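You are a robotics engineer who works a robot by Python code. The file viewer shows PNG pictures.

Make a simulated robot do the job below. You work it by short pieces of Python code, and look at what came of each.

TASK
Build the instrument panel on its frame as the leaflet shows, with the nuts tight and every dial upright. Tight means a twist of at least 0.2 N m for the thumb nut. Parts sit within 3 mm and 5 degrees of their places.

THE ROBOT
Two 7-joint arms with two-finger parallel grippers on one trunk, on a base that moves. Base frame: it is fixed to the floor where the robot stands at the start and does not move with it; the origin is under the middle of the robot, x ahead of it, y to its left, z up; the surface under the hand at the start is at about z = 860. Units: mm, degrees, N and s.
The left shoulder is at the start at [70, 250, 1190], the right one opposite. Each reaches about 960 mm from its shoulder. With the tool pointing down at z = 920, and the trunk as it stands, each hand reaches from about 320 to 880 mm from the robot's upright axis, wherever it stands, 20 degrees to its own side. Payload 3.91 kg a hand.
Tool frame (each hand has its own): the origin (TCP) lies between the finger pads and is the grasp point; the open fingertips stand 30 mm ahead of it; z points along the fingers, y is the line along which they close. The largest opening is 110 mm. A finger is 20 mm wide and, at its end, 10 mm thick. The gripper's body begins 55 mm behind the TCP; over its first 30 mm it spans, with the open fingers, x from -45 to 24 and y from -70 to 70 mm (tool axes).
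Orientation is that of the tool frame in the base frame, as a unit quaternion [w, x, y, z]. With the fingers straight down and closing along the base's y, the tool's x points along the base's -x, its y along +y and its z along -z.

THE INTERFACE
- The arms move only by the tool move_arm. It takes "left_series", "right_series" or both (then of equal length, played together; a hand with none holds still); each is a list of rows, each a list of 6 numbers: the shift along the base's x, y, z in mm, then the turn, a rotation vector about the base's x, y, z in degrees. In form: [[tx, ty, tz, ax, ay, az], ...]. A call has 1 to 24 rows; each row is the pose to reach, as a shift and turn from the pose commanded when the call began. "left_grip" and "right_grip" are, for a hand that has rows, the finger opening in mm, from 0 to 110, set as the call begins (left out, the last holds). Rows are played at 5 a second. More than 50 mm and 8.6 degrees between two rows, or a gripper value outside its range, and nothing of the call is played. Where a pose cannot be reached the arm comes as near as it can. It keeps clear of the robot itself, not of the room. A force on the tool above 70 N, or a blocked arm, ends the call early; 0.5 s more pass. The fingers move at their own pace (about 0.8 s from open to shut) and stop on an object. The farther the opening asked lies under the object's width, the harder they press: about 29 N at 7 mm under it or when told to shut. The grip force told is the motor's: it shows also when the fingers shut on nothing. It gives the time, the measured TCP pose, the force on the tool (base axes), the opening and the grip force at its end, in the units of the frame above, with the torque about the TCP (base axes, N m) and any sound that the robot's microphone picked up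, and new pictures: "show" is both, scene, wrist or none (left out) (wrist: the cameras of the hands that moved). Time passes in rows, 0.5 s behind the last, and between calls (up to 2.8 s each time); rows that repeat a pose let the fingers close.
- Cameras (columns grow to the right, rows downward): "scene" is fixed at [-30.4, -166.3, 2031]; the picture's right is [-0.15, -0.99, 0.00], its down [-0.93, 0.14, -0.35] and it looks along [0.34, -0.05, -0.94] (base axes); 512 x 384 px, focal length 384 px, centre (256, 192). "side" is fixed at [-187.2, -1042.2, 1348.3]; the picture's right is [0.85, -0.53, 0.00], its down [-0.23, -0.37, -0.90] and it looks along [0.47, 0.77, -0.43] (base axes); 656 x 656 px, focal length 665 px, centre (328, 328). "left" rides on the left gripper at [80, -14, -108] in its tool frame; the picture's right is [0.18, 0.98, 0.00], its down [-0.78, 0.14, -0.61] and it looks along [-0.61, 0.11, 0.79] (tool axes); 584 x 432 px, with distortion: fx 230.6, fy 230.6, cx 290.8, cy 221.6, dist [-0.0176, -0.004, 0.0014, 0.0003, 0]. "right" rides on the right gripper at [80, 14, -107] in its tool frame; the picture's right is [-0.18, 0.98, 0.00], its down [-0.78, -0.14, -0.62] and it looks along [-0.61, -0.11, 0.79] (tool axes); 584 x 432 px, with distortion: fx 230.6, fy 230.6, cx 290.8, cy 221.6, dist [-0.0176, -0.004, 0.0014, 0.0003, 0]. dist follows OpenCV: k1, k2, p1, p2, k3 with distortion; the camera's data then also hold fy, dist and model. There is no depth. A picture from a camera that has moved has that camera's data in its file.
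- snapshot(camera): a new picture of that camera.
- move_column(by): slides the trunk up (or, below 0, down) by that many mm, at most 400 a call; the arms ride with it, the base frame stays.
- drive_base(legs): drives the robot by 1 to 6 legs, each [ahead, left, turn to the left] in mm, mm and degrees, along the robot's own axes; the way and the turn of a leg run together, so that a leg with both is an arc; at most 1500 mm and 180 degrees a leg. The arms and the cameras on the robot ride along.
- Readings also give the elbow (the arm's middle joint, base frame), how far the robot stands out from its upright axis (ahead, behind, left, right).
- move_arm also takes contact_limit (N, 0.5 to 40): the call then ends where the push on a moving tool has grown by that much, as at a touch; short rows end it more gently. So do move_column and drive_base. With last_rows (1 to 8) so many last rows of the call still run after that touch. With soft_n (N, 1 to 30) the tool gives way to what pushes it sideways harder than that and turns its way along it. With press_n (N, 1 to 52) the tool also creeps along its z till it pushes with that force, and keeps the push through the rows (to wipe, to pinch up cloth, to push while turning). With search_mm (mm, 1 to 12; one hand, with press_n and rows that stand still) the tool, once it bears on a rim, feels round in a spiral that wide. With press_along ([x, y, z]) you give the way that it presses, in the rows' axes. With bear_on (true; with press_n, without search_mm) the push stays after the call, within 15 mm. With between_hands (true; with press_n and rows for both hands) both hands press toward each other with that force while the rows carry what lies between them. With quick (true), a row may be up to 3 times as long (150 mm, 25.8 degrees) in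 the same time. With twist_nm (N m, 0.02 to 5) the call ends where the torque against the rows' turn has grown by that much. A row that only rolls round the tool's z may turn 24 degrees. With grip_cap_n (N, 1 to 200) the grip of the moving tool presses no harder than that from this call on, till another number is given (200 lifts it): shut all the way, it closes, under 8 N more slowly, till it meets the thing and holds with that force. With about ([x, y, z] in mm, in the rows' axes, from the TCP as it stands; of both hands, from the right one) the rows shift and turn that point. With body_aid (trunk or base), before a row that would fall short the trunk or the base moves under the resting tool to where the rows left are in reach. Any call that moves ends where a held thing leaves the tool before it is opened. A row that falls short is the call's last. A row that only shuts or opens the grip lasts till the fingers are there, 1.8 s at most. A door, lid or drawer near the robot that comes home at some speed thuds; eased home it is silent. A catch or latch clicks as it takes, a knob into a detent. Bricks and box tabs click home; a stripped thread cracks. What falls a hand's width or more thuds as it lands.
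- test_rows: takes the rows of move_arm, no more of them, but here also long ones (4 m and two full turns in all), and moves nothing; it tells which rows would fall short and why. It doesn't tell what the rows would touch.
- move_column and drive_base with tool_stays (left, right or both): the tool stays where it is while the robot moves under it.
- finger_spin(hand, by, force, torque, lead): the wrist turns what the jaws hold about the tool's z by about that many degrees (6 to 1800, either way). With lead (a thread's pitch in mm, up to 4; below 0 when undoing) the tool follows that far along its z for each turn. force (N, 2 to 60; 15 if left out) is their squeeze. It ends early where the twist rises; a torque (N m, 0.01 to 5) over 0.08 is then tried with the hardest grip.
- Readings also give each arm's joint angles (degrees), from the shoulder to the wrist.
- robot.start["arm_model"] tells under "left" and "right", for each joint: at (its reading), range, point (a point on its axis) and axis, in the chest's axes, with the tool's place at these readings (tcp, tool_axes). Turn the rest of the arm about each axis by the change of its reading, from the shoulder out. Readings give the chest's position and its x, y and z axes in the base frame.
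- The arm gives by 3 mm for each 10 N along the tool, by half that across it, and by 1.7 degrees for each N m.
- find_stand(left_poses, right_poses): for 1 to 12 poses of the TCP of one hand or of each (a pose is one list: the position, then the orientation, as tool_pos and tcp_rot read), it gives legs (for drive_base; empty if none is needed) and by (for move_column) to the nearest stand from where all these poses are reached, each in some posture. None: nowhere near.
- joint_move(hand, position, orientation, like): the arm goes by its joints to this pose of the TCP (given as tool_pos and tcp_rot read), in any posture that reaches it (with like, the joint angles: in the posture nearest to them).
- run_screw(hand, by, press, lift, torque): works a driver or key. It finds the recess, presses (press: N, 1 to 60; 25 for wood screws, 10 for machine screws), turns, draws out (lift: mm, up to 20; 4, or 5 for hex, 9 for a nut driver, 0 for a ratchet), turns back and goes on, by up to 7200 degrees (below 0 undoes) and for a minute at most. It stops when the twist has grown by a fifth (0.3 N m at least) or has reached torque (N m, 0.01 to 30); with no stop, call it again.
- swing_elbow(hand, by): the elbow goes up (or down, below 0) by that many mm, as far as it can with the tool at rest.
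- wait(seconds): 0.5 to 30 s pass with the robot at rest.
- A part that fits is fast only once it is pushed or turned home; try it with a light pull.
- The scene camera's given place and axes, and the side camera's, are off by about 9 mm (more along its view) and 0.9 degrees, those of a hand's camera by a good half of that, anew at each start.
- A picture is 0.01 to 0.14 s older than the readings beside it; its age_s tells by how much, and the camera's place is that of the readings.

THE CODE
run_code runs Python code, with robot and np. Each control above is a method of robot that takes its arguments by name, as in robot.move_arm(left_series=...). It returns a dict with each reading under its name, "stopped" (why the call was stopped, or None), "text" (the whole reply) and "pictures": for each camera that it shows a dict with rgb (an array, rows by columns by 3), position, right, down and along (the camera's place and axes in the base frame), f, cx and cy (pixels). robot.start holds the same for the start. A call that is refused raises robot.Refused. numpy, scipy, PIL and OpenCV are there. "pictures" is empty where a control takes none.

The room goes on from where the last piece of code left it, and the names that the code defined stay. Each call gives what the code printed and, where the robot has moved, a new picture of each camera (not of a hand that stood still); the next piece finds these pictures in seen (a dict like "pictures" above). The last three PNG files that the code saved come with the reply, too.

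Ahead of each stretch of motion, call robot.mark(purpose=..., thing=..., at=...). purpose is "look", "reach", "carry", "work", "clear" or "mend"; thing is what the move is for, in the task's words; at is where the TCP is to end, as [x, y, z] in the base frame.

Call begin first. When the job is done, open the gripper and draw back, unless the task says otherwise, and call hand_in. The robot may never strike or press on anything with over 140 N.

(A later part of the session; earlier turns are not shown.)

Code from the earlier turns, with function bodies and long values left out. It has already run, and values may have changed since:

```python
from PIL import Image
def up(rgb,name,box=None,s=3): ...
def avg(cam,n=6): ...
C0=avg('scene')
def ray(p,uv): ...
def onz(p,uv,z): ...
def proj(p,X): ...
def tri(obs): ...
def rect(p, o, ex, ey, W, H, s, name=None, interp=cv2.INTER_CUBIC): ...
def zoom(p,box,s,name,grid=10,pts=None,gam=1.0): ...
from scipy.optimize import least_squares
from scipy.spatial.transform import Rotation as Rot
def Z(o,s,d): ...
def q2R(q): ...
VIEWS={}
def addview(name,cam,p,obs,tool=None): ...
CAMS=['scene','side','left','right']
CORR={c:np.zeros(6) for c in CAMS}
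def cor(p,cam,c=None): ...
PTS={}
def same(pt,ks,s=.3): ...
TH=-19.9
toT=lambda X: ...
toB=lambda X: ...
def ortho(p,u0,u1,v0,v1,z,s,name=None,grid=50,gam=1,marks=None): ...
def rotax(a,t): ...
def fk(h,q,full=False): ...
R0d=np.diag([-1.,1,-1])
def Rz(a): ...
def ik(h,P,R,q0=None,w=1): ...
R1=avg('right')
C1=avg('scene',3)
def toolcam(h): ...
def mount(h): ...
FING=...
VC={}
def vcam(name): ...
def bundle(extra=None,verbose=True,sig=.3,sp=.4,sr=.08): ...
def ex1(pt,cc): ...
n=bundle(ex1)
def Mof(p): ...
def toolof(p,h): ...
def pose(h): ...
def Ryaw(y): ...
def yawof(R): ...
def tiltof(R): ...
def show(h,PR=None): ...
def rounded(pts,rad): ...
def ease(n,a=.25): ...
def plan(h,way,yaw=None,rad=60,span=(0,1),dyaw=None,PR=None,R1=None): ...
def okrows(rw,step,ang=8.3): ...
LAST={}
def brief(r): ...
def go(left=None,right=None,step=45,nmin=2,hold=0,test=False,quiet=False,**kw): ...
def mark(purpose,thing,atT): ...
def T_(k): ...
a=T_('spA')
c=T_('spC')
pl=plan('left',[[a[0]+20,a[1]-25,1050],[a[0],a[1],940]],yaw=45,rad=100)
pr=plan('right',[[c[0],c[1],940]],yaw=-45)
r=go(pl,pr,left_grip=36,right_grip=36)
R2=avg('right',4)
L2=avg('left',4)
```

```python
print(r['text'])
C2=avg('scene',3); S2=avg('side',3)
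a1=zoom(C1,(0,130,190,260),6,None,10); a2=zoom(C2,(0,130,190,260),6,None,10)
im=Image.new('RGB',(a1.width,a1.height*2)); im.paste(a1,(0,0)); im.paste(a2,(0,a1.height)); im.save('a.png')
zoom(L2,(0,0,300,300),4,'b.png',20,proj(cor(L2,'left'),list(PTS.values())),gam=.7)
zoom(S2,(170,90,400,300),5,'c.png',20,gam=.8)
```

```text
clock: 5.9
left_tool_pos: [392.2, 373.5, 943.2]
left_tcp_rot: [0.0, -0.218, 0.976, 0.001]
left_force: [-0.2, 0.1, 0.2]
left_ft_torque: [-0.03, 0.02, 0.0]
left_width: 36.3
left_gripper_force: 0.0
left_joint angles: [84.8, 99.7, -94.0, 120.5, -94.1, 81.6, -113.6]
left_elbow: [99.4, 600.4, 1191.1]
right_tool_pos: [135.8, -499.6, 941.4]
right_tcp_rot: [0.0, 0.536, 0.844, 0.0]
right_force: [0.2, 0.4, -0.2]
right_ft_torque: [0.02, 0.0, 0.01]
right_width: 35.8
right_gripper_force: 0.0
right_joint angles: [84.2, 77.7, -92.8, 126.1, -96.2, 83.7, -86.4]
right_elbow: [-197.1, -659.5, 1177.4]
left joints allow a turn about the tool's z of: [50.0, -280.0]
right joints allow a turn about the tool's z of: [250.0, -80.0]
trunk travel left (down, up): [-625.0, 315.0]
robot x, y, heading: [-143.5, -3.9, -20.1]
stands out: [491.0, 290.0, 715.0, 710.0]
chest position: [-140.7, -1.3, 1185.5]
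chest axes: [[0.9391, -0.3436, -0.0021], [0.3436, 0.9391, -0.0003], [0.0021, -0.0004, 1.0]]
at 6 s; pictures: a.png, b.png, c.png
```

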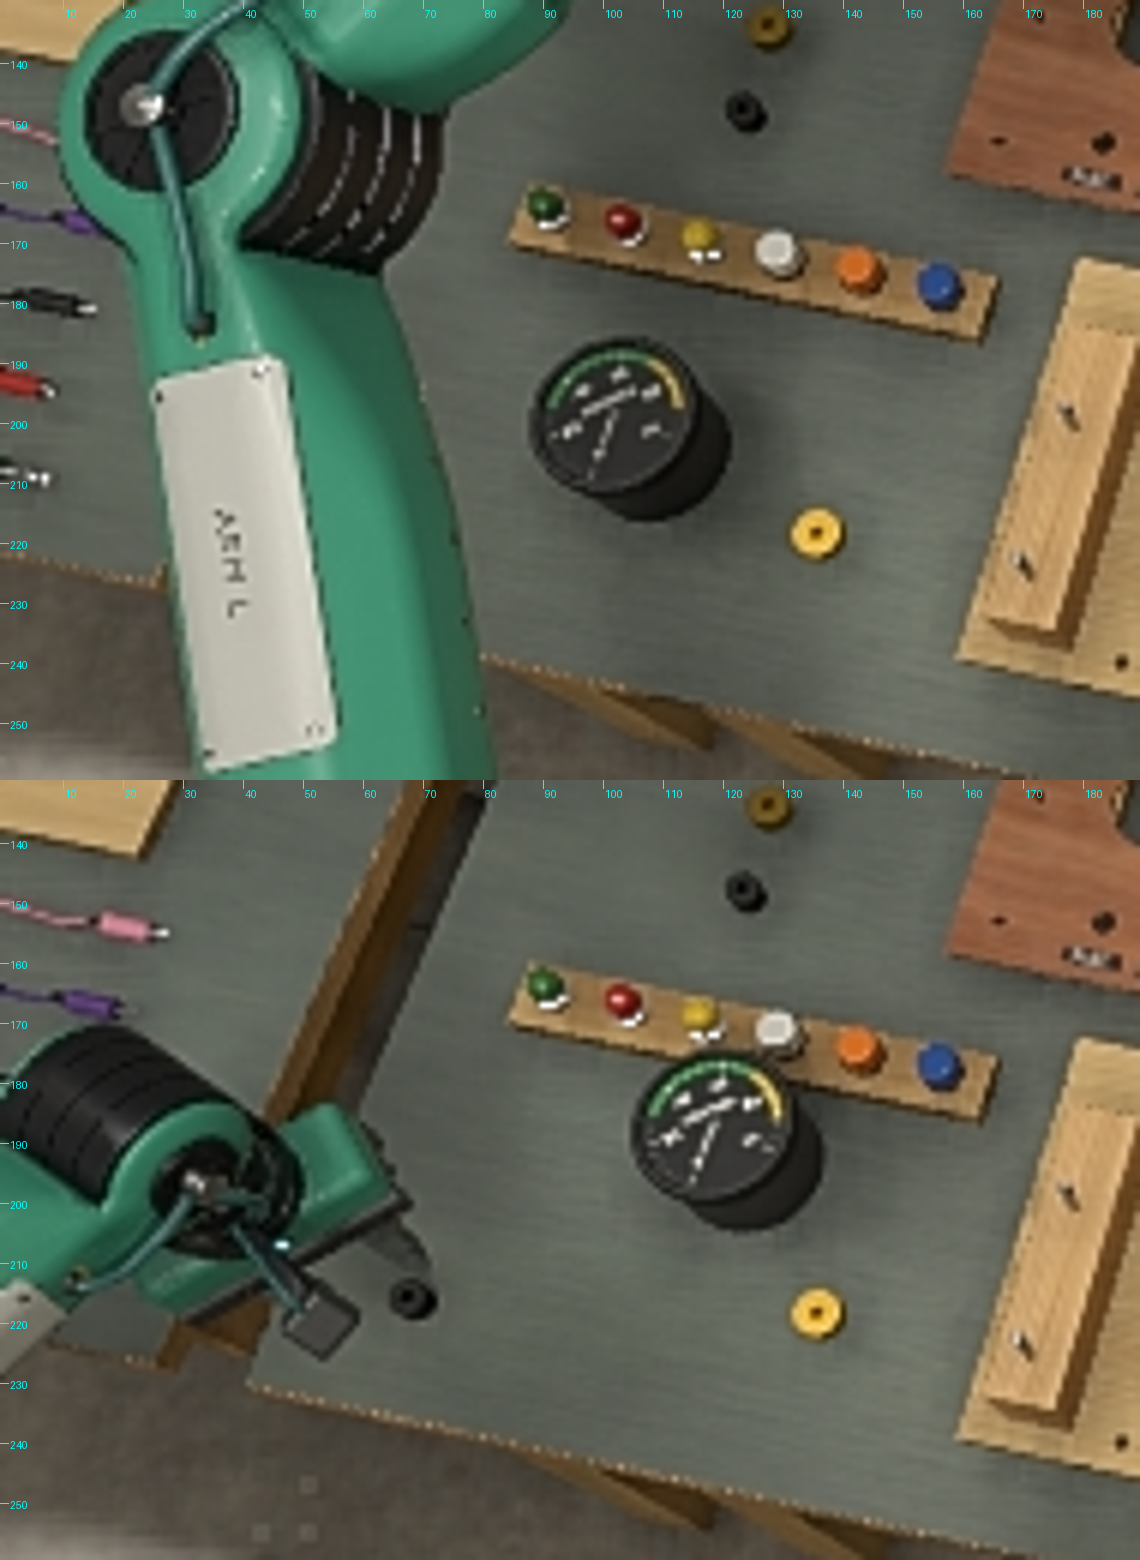

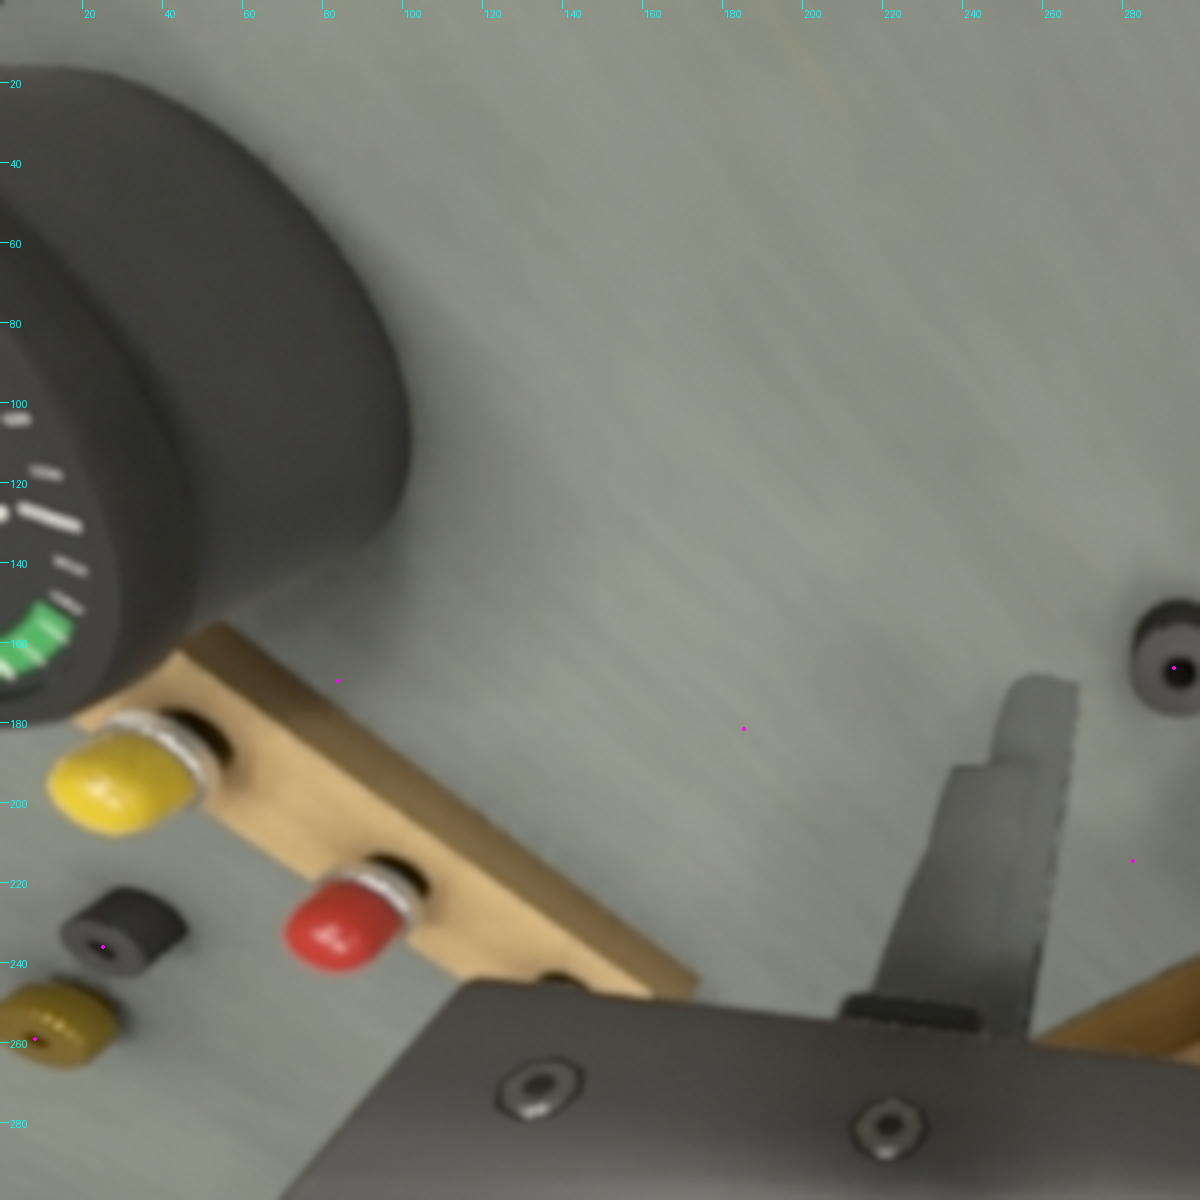

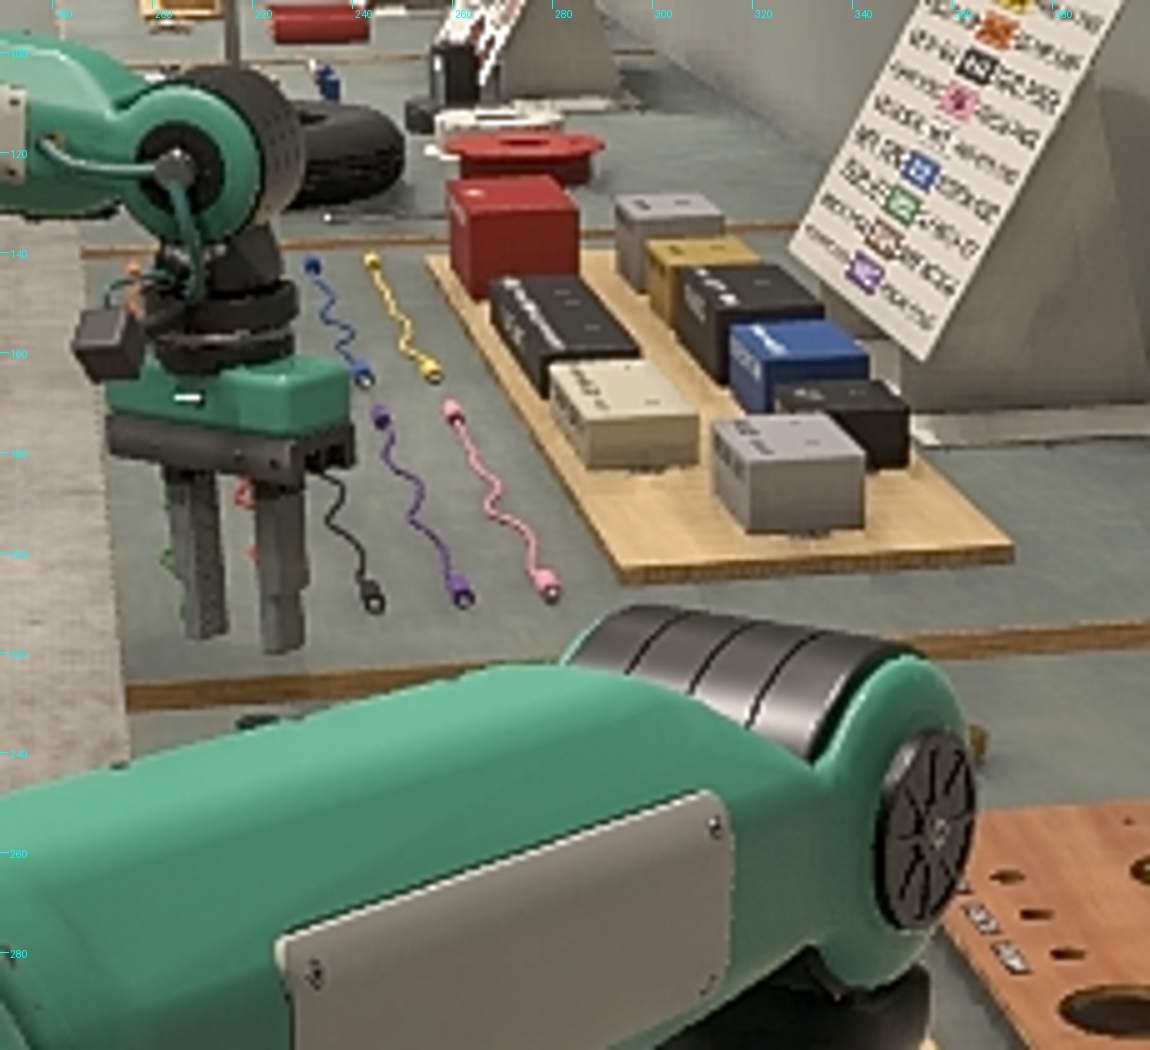

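```python
t=robot.test_rows(left_series=[[0,0,-10,0,0,0]]); print(t.keys())
addview('R2','right',R2,Z((150,60),5,dict(spC=(732,517))))
addview('L2','left',L2,Z((150,60),5,dict(spA=(725,542))))
addview('L2','left',L2,Z((0,0),4,dict(spB=(101,948),nuB=(33,1042))))
z5=lambda X,Y:Z((150,60),5,dict(a=(X,Y)))['a']
FING['left']+=[([10,-18.1,30],z5(598,553)),([10,18.1,30],z5(903,602)),([-10,18.1,30],z5(862,728))]
FING['right']+=[([10,18,30],z5(836,549)),([10,-18,30],z5(543,601)),([-10,-18,30],z5(582,720))]
zoom(R2,(384,0,584,200),6,'a.png',20,proj(cor(R2,'right'),list(PTS.values())),gam=.7)
n=bundle(ex1)
for k in('spA','spB','spC','spD','tNL','tNR'): print(k,T_(k))
```

```text
dict_keys(['stopped', 'text', 'every row is in reach', 'pictures'])
S0 rms 0.16 {} 0
C0 rms 0.15 {} 0
R0 rms 0.14 {} [-0.09, 0.26, -0.21, -0.04, 0.01, 0.08]
L0 rms 0.11 {} [-0.13, -0.09, -0.09, 0.03, -0.03, -0.03]
R1 rms 0.13 {} [0.1, -0.08, 0.09, 0.01, -0.04, -0.08]
L1 rms 0.13 {} [0.39, -0.1, 0.07, 0.01, 0.03, 0.03]
R2 rms 0.03 {} [-0.08, 0.05, 0.01, -0.01, -0.01, -0.0]
L2 rms 0.10 {} [-0.09, -0.08, 0.07, 0.02, 0.01, 0.0]
left fingers [[-0.0, -0.6], [0.1, 1.6], [0.3, -0.3], [-0.0, 1.5], [1.4, -0.5], [-1.0, -0.7], [-1.0, 0.8]]
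right fingers [[0.3, -0.6], [-0.9, 0.0], [0.2, -0.7], [-0.1, 0.5], [-1.3, 0.3], [0.9, -0.7], [0.9, 1.1]]
scene [4.77, -5.16, -7.58, -0.42, -0.21, -0.45]
side [-0.1, 7.26, -5.24, 0.27, 0.03, 0.31]
left [-3.42, 0.73, 13.13, 0.22, -0.24, 0.14]
right [2.31, 0.23, 7.96, -0.41, -0.6, -0.07]
spA [244.3 486.3 871.2]
spB [509.1 390.4 871.2]
spC [ 303.7 -422.5  871.3]
spD [ 414.8 -542.2  871.2]
tNL [272.3 143.  949.4]
tNR [ 270.6 -269.6  949.8]
at 6 s; pictures: scene, side, a.png
```

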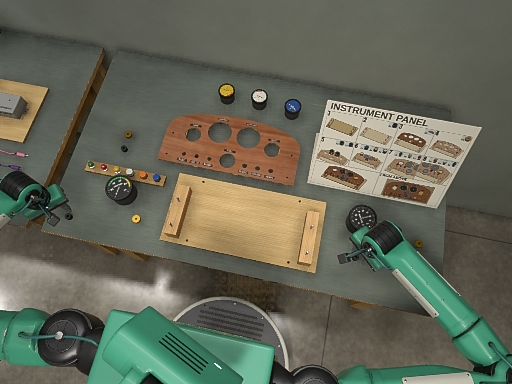

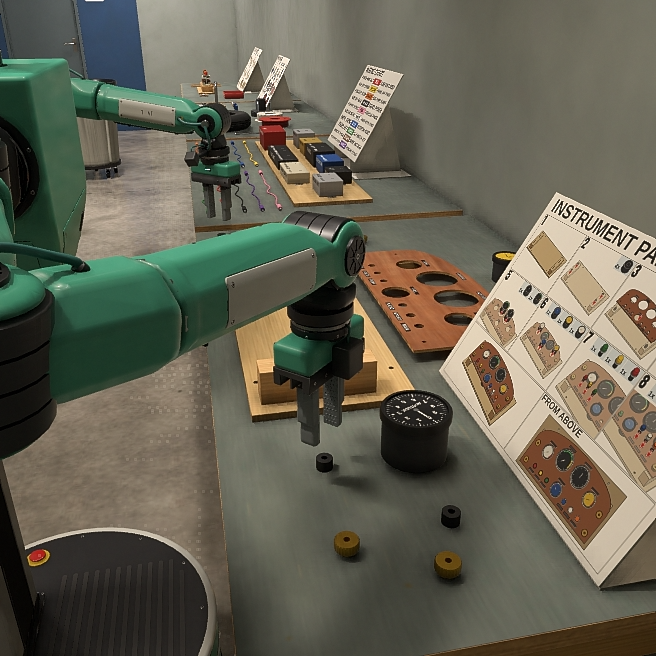

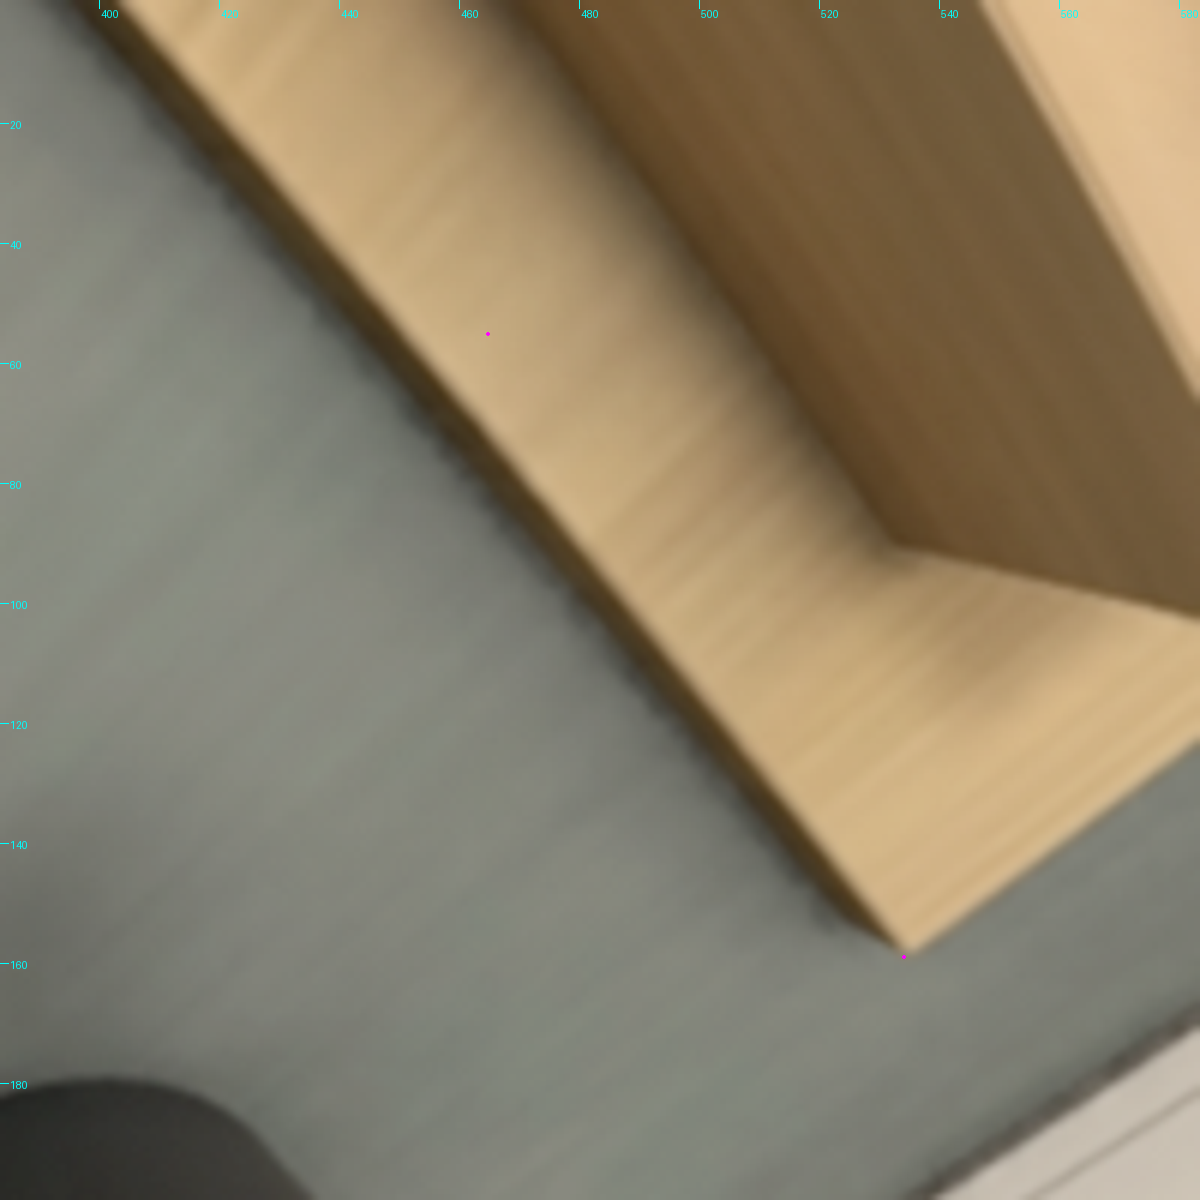

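```python
addview('R2','right',R2,Z((384,0),6,dict(cFR=(910,955))))
def grip(left=None,right=None,**kw):
    a={}
    if left is not None: a.update(left_series=[[0]*6],left_grip=left)
    if right is not None: a.update(right_series=[[0]*6],right_grip=right)
    r=robot.move_arm(**a,**kw); LAST.update(r); brief(r); return r
a=T_('spA');c=T_('spC')
r=go(plan('left',[[a[0],a[1],915],[a[0],a[1],893.5]],yaw=45,rad=10),plan('right',[[c[0],c[1],915],[c[0],c[1],893.5]],yaw=-45,rad=10),step=14)
show('left');show('right')
if r['stopped'] is None:
    r=grip(0,0)
R3=avg('right',4);L3=avg('left',4)
show('left',toolof(L3,'left'));show('right',toolof(R3,'right'))
def two(a,b,name):
    im=Image.new('RGB',(a.width+b.width,max(a.height,b.height))); im.paste(a,(0,0)); im.paste(b,(a.width,0)); im.save(name)
two(zoom(L3,(240,140,345,250),8,None,10,proj(cor(L3,'left'),PTS['spA']),gam=.6),zoom(R3,(240,140,345,250),8,None,10,proj(cor(R3,'right'),PTS['spC']),gam=.6),'a.png')
```

```text
rows 5
t=7.3 stopped=None
 left T[243.3 489.3 894.5] yaw 45.1 F(T)[ 0.7  0.9 -0.1] M(T)[0.01, -0.04, -0.01] w 36.3 g 0.1 q[80, 98, -98, 118, -97, 74, -113]
 right T[ 303.2 -423.1  893.4] yaw -44.9 F(T)[ 0.5  0.5 -0.3] M(T)[0.02, -0.02, 0.01] w 35.8 g 0.0 q[79, 76, -95, 124, -101, 78, -86]
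 left joints allow a turn about the tool's z of: [50.0, -280.0]
 right joints allow a turn about the tool's z of: [260.0, -80.0]
left T [244.15, 488.19, 894.99] yaw 45.19 tilt [-0.15, 0.09]
right T [303.9, -422.14, 893.26] yaw -44.89 tilt [0.11, 0.03]
t=7.9 stopped=None
 left T[246.9 488.9 893.6] yaw 44.7 F(T)[-0.1  0.6  0.4] M(T)[0.02, -0.02, 0.02] w 17.7 g 29.2 q[80, 98, -98, 118, -97, 74, -114]
 right T[ 303.2 -423.   893.7] yaw -44.9 F(T)[ 0.9 -0.6  0.9] M(T)[0.0, 0.0, -0.01] w 19.1 g 29.3 q[79, 76, -95, 124, -101, 78, -86]
 left joints allow a turn about the tool's z of: [50.0, -280.0]
 right joints allow a turn about the tool's z of: [260.0, -80.0]
left T [244.39, 488.1, 894.52] yaw 44.63 tilt [-0.02, 0.12]
right T [303.85, -422.07, 893.44] yaw -44.89 tilt [0.05, 0.0]
at 8 s; pictures: scene, right, left, side, a.png
```

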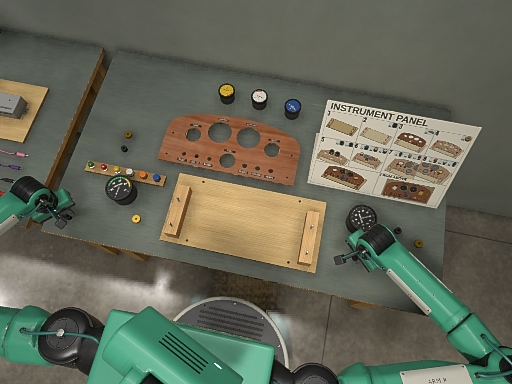

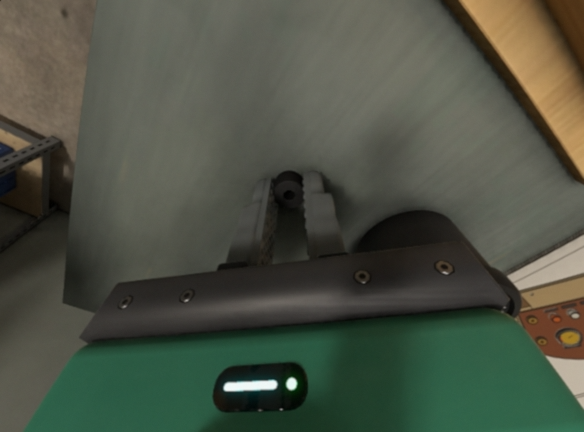

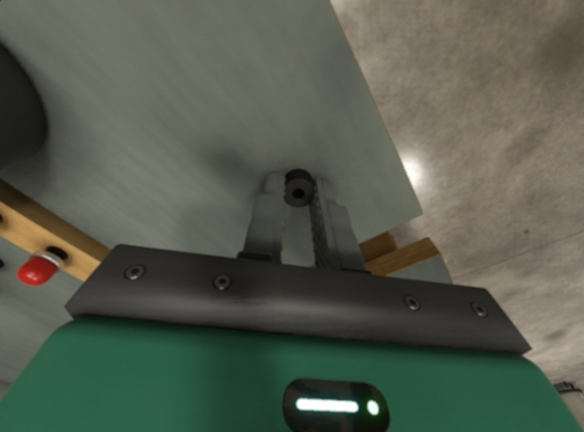

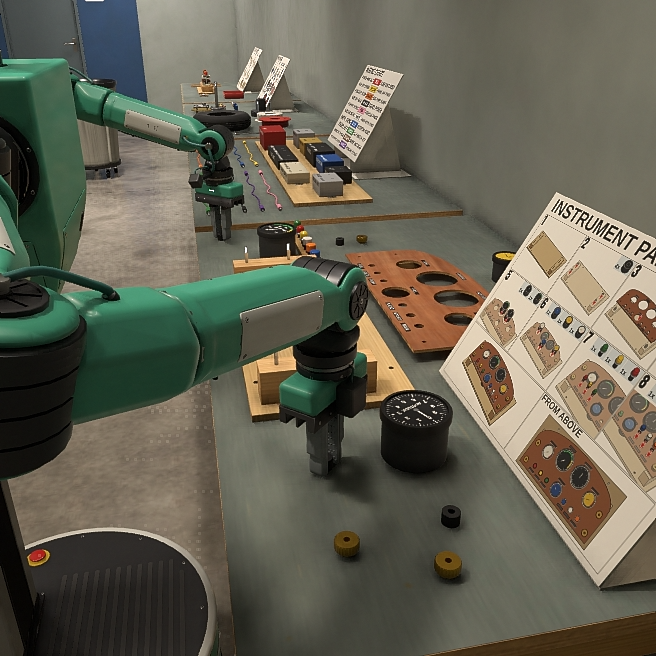

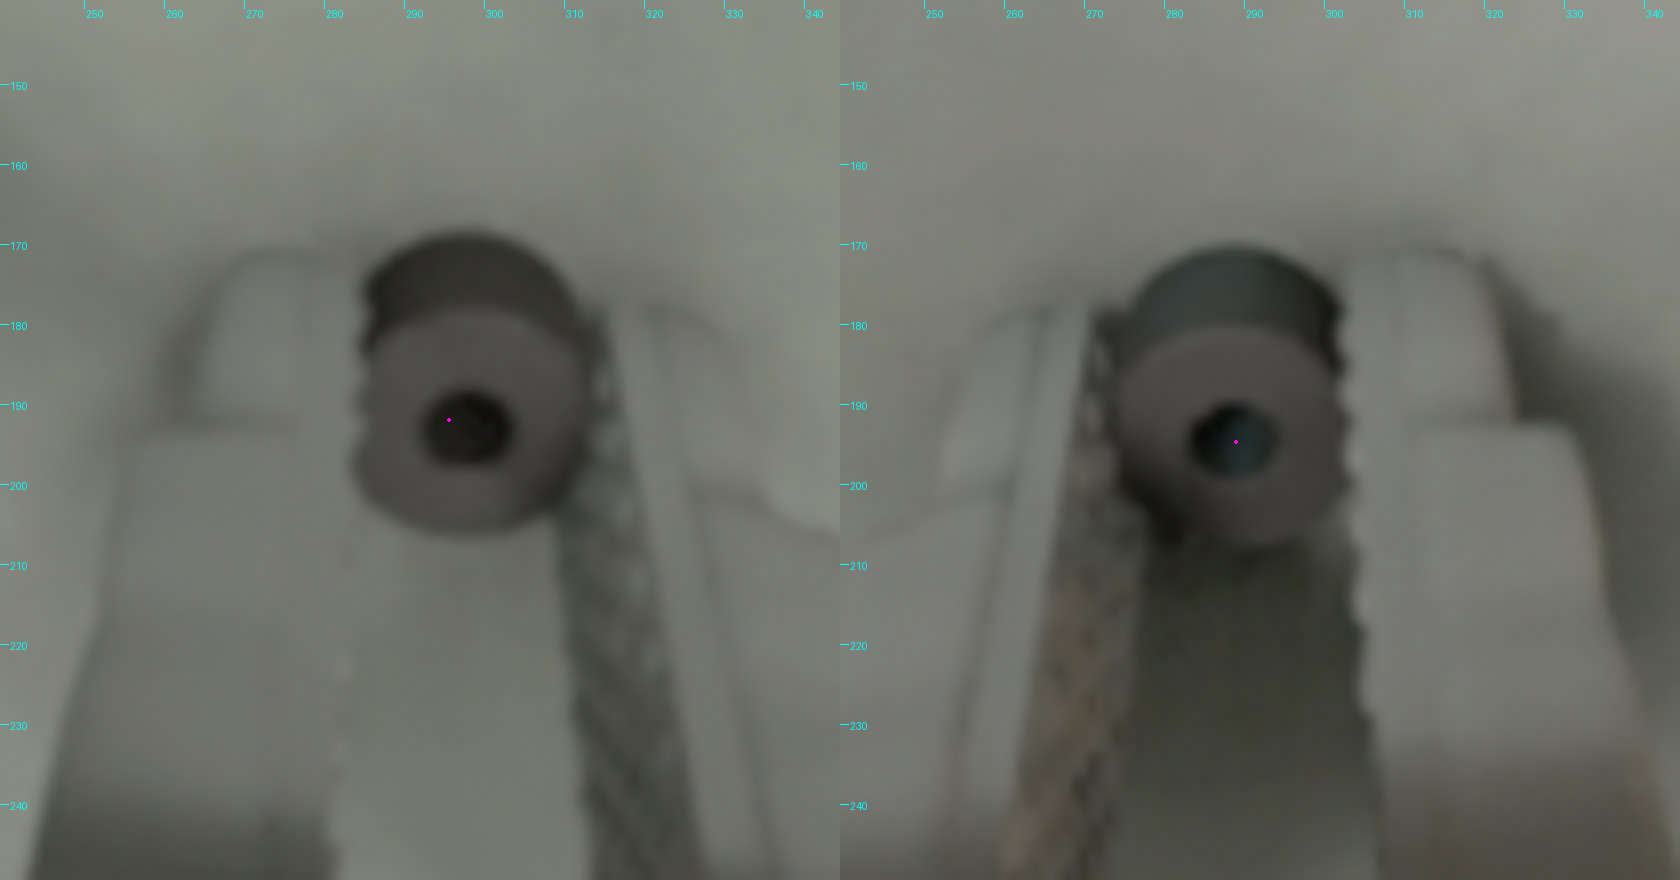

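```python
def intool(p,h,uv,z):
    X=onz(cor(p,h),uv,z)[0]; P,R=toolof(p,h); return R.T@(X-P)
HELD={'left':intool(L3,'left',(298.0,193.1),871.2),'right':intool(R3,'right',(288.75,194.6),871.2)}
print(HELD)
sl=T_('bNL'); sr=T_('tNR')
mark('carry','spacers',[sl[0],sl[1],954])
r=go(plan('left',[[250,470,1010],[sl[0],sl[1]+30,1015],[sl[0],sl[1],1008]],yaw=45,rad=[90,30]),plan('right',[[300,-412,1015],[sr[0],sr[1],1008]],yaw=-45,rad=80))
R4=avg('right',4);L4=avg('left',4)
show('left',toolof(L4,'left'));show('right',toolof(R4,'right'))
def studpts(xy,z0=918.6,z1=951): return [toB([xy[0],xy[1],z]) for z in (z0,z1)]
two(zoom(L4,(240,110,345,230),8,None,10,proj(cor(L4,'left'),studpts(sl)),gam=.8),zoom(R4,(240,110,345,230),8,None,10,proj(cor(R4,'right'),studpts(sr)),gam=.8),'a.png')
```

```text
{'left': array([ 0.8,  0.3, 23.3]), 'right': array([-0.1, -0.6, 22.2])}
rows 12
t=11.3 stopped=None
 left T[ 269.6  140.7 1007.7] yaw 45.1 F(T)[-0.2  0.   0.1] M(T)[0.02, -0.02, 0.0] w 17.7 g 29.2 q[94, 53, -92, 135, -88, 89, -53]
 right T[ 269.4 -270.  1009.4] yaw -45.0 F(T)[-0.6 -0.6  0.1] M(T)[0.0, -0.01, -0.02] w 19.1 g 29.5 q[88, 57, -86, 135, -89, 93, -57]
 left joints allow a turn about the tool's z of: [120.0, -220.0]
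 right joints allow a turn about the tool's z of: [230.0, -110.0]
left T [270.27, 141.93, 1007.23] yaw 45.11 tilt [-0.06, 0.07]
right T [269.58, -268.88, 1008.95] yaw -44.98 tilt [-0.13, -0.22]
at 11 s; pictures: scene, right, left, side, a.png
```

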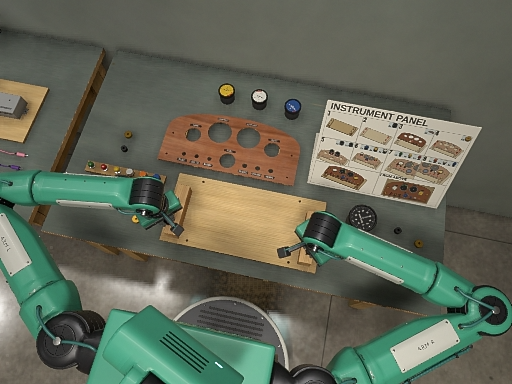

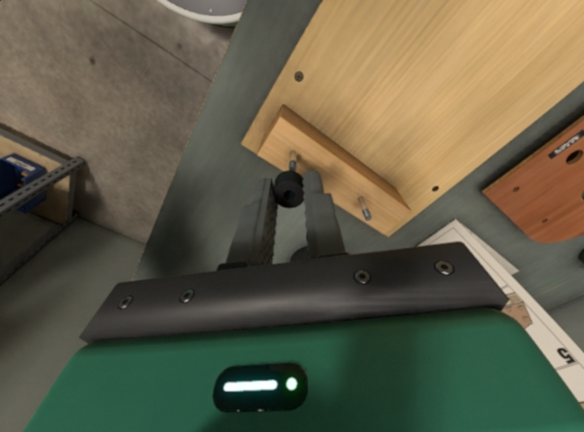

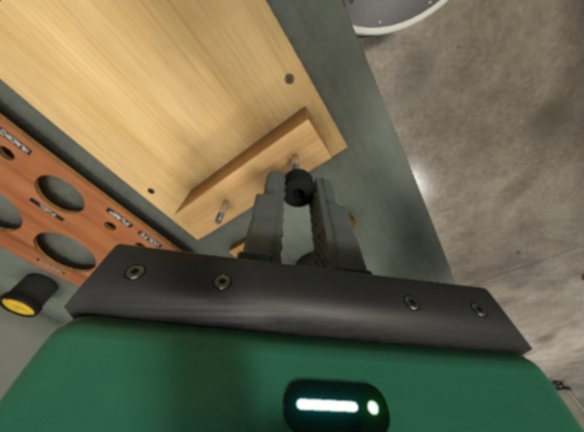

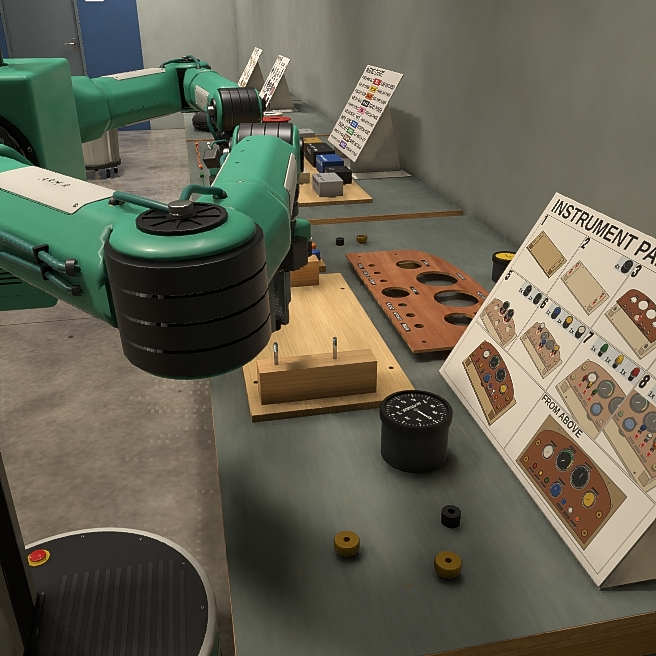

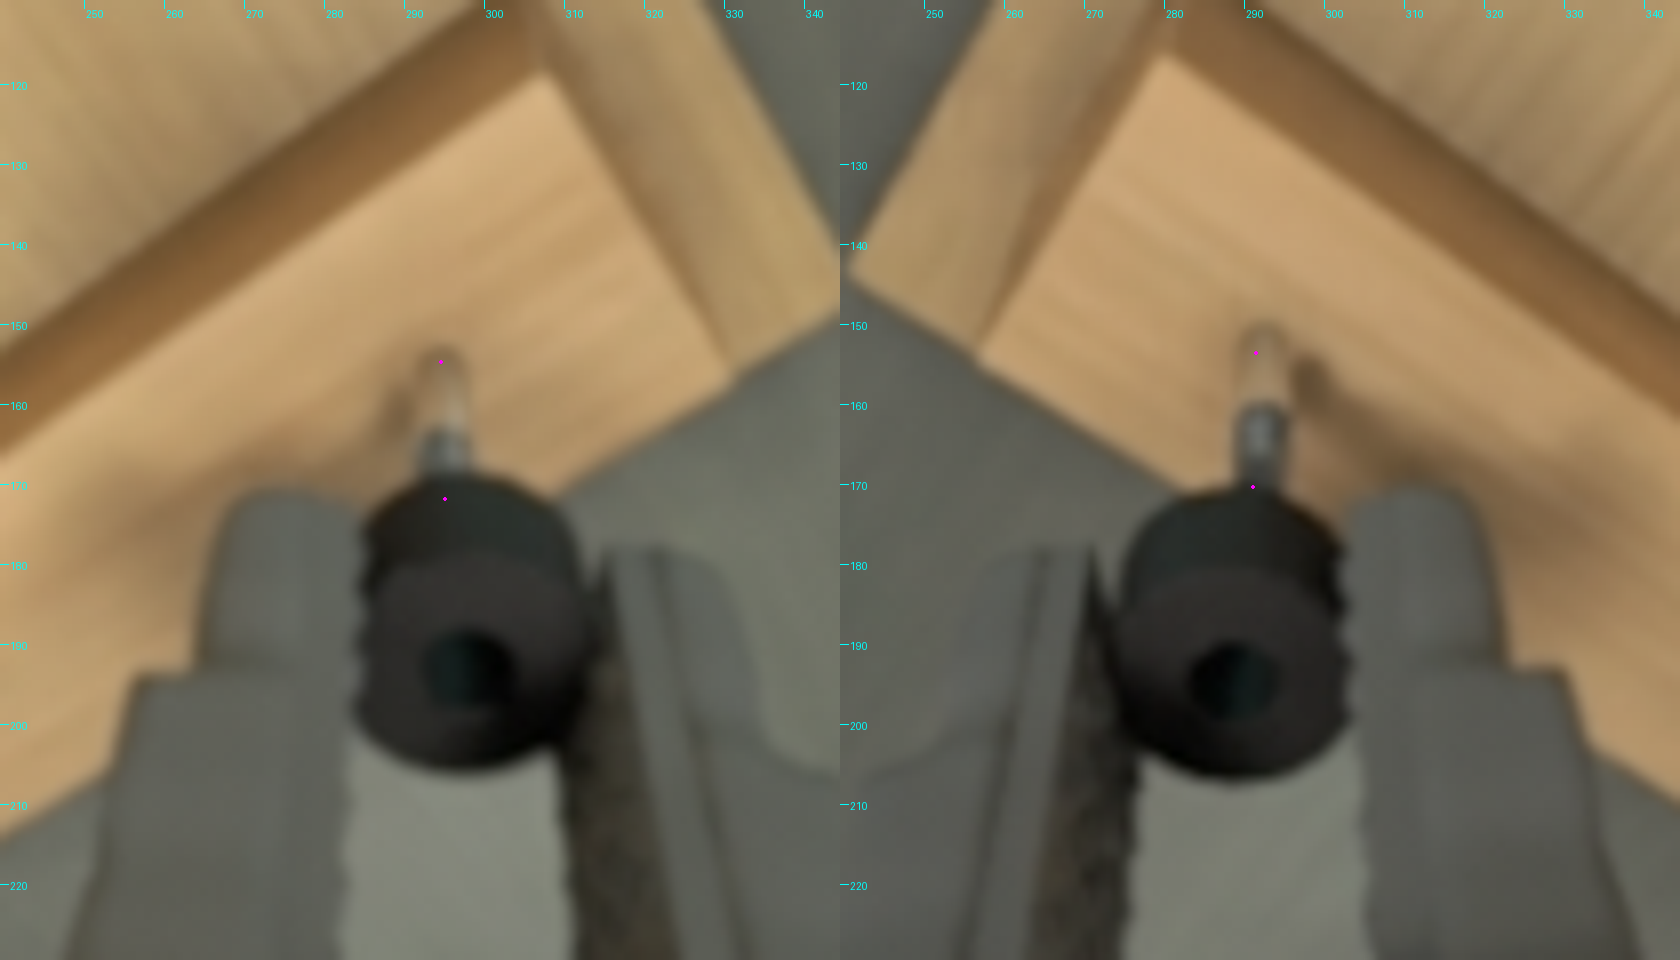

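```python
zoom(L4,(130,55,370,255),7,'a.png',10,proj(cor(L4,'left'),list(PTS.values())),gam=.9)
zoom(R4,(230,55,470,255),7,'b.png',10,proj(cor(R4,'right'),list(PTS.values())),gam=.9)
```

```text
at 11 s; pictures: a.png, b.png
```

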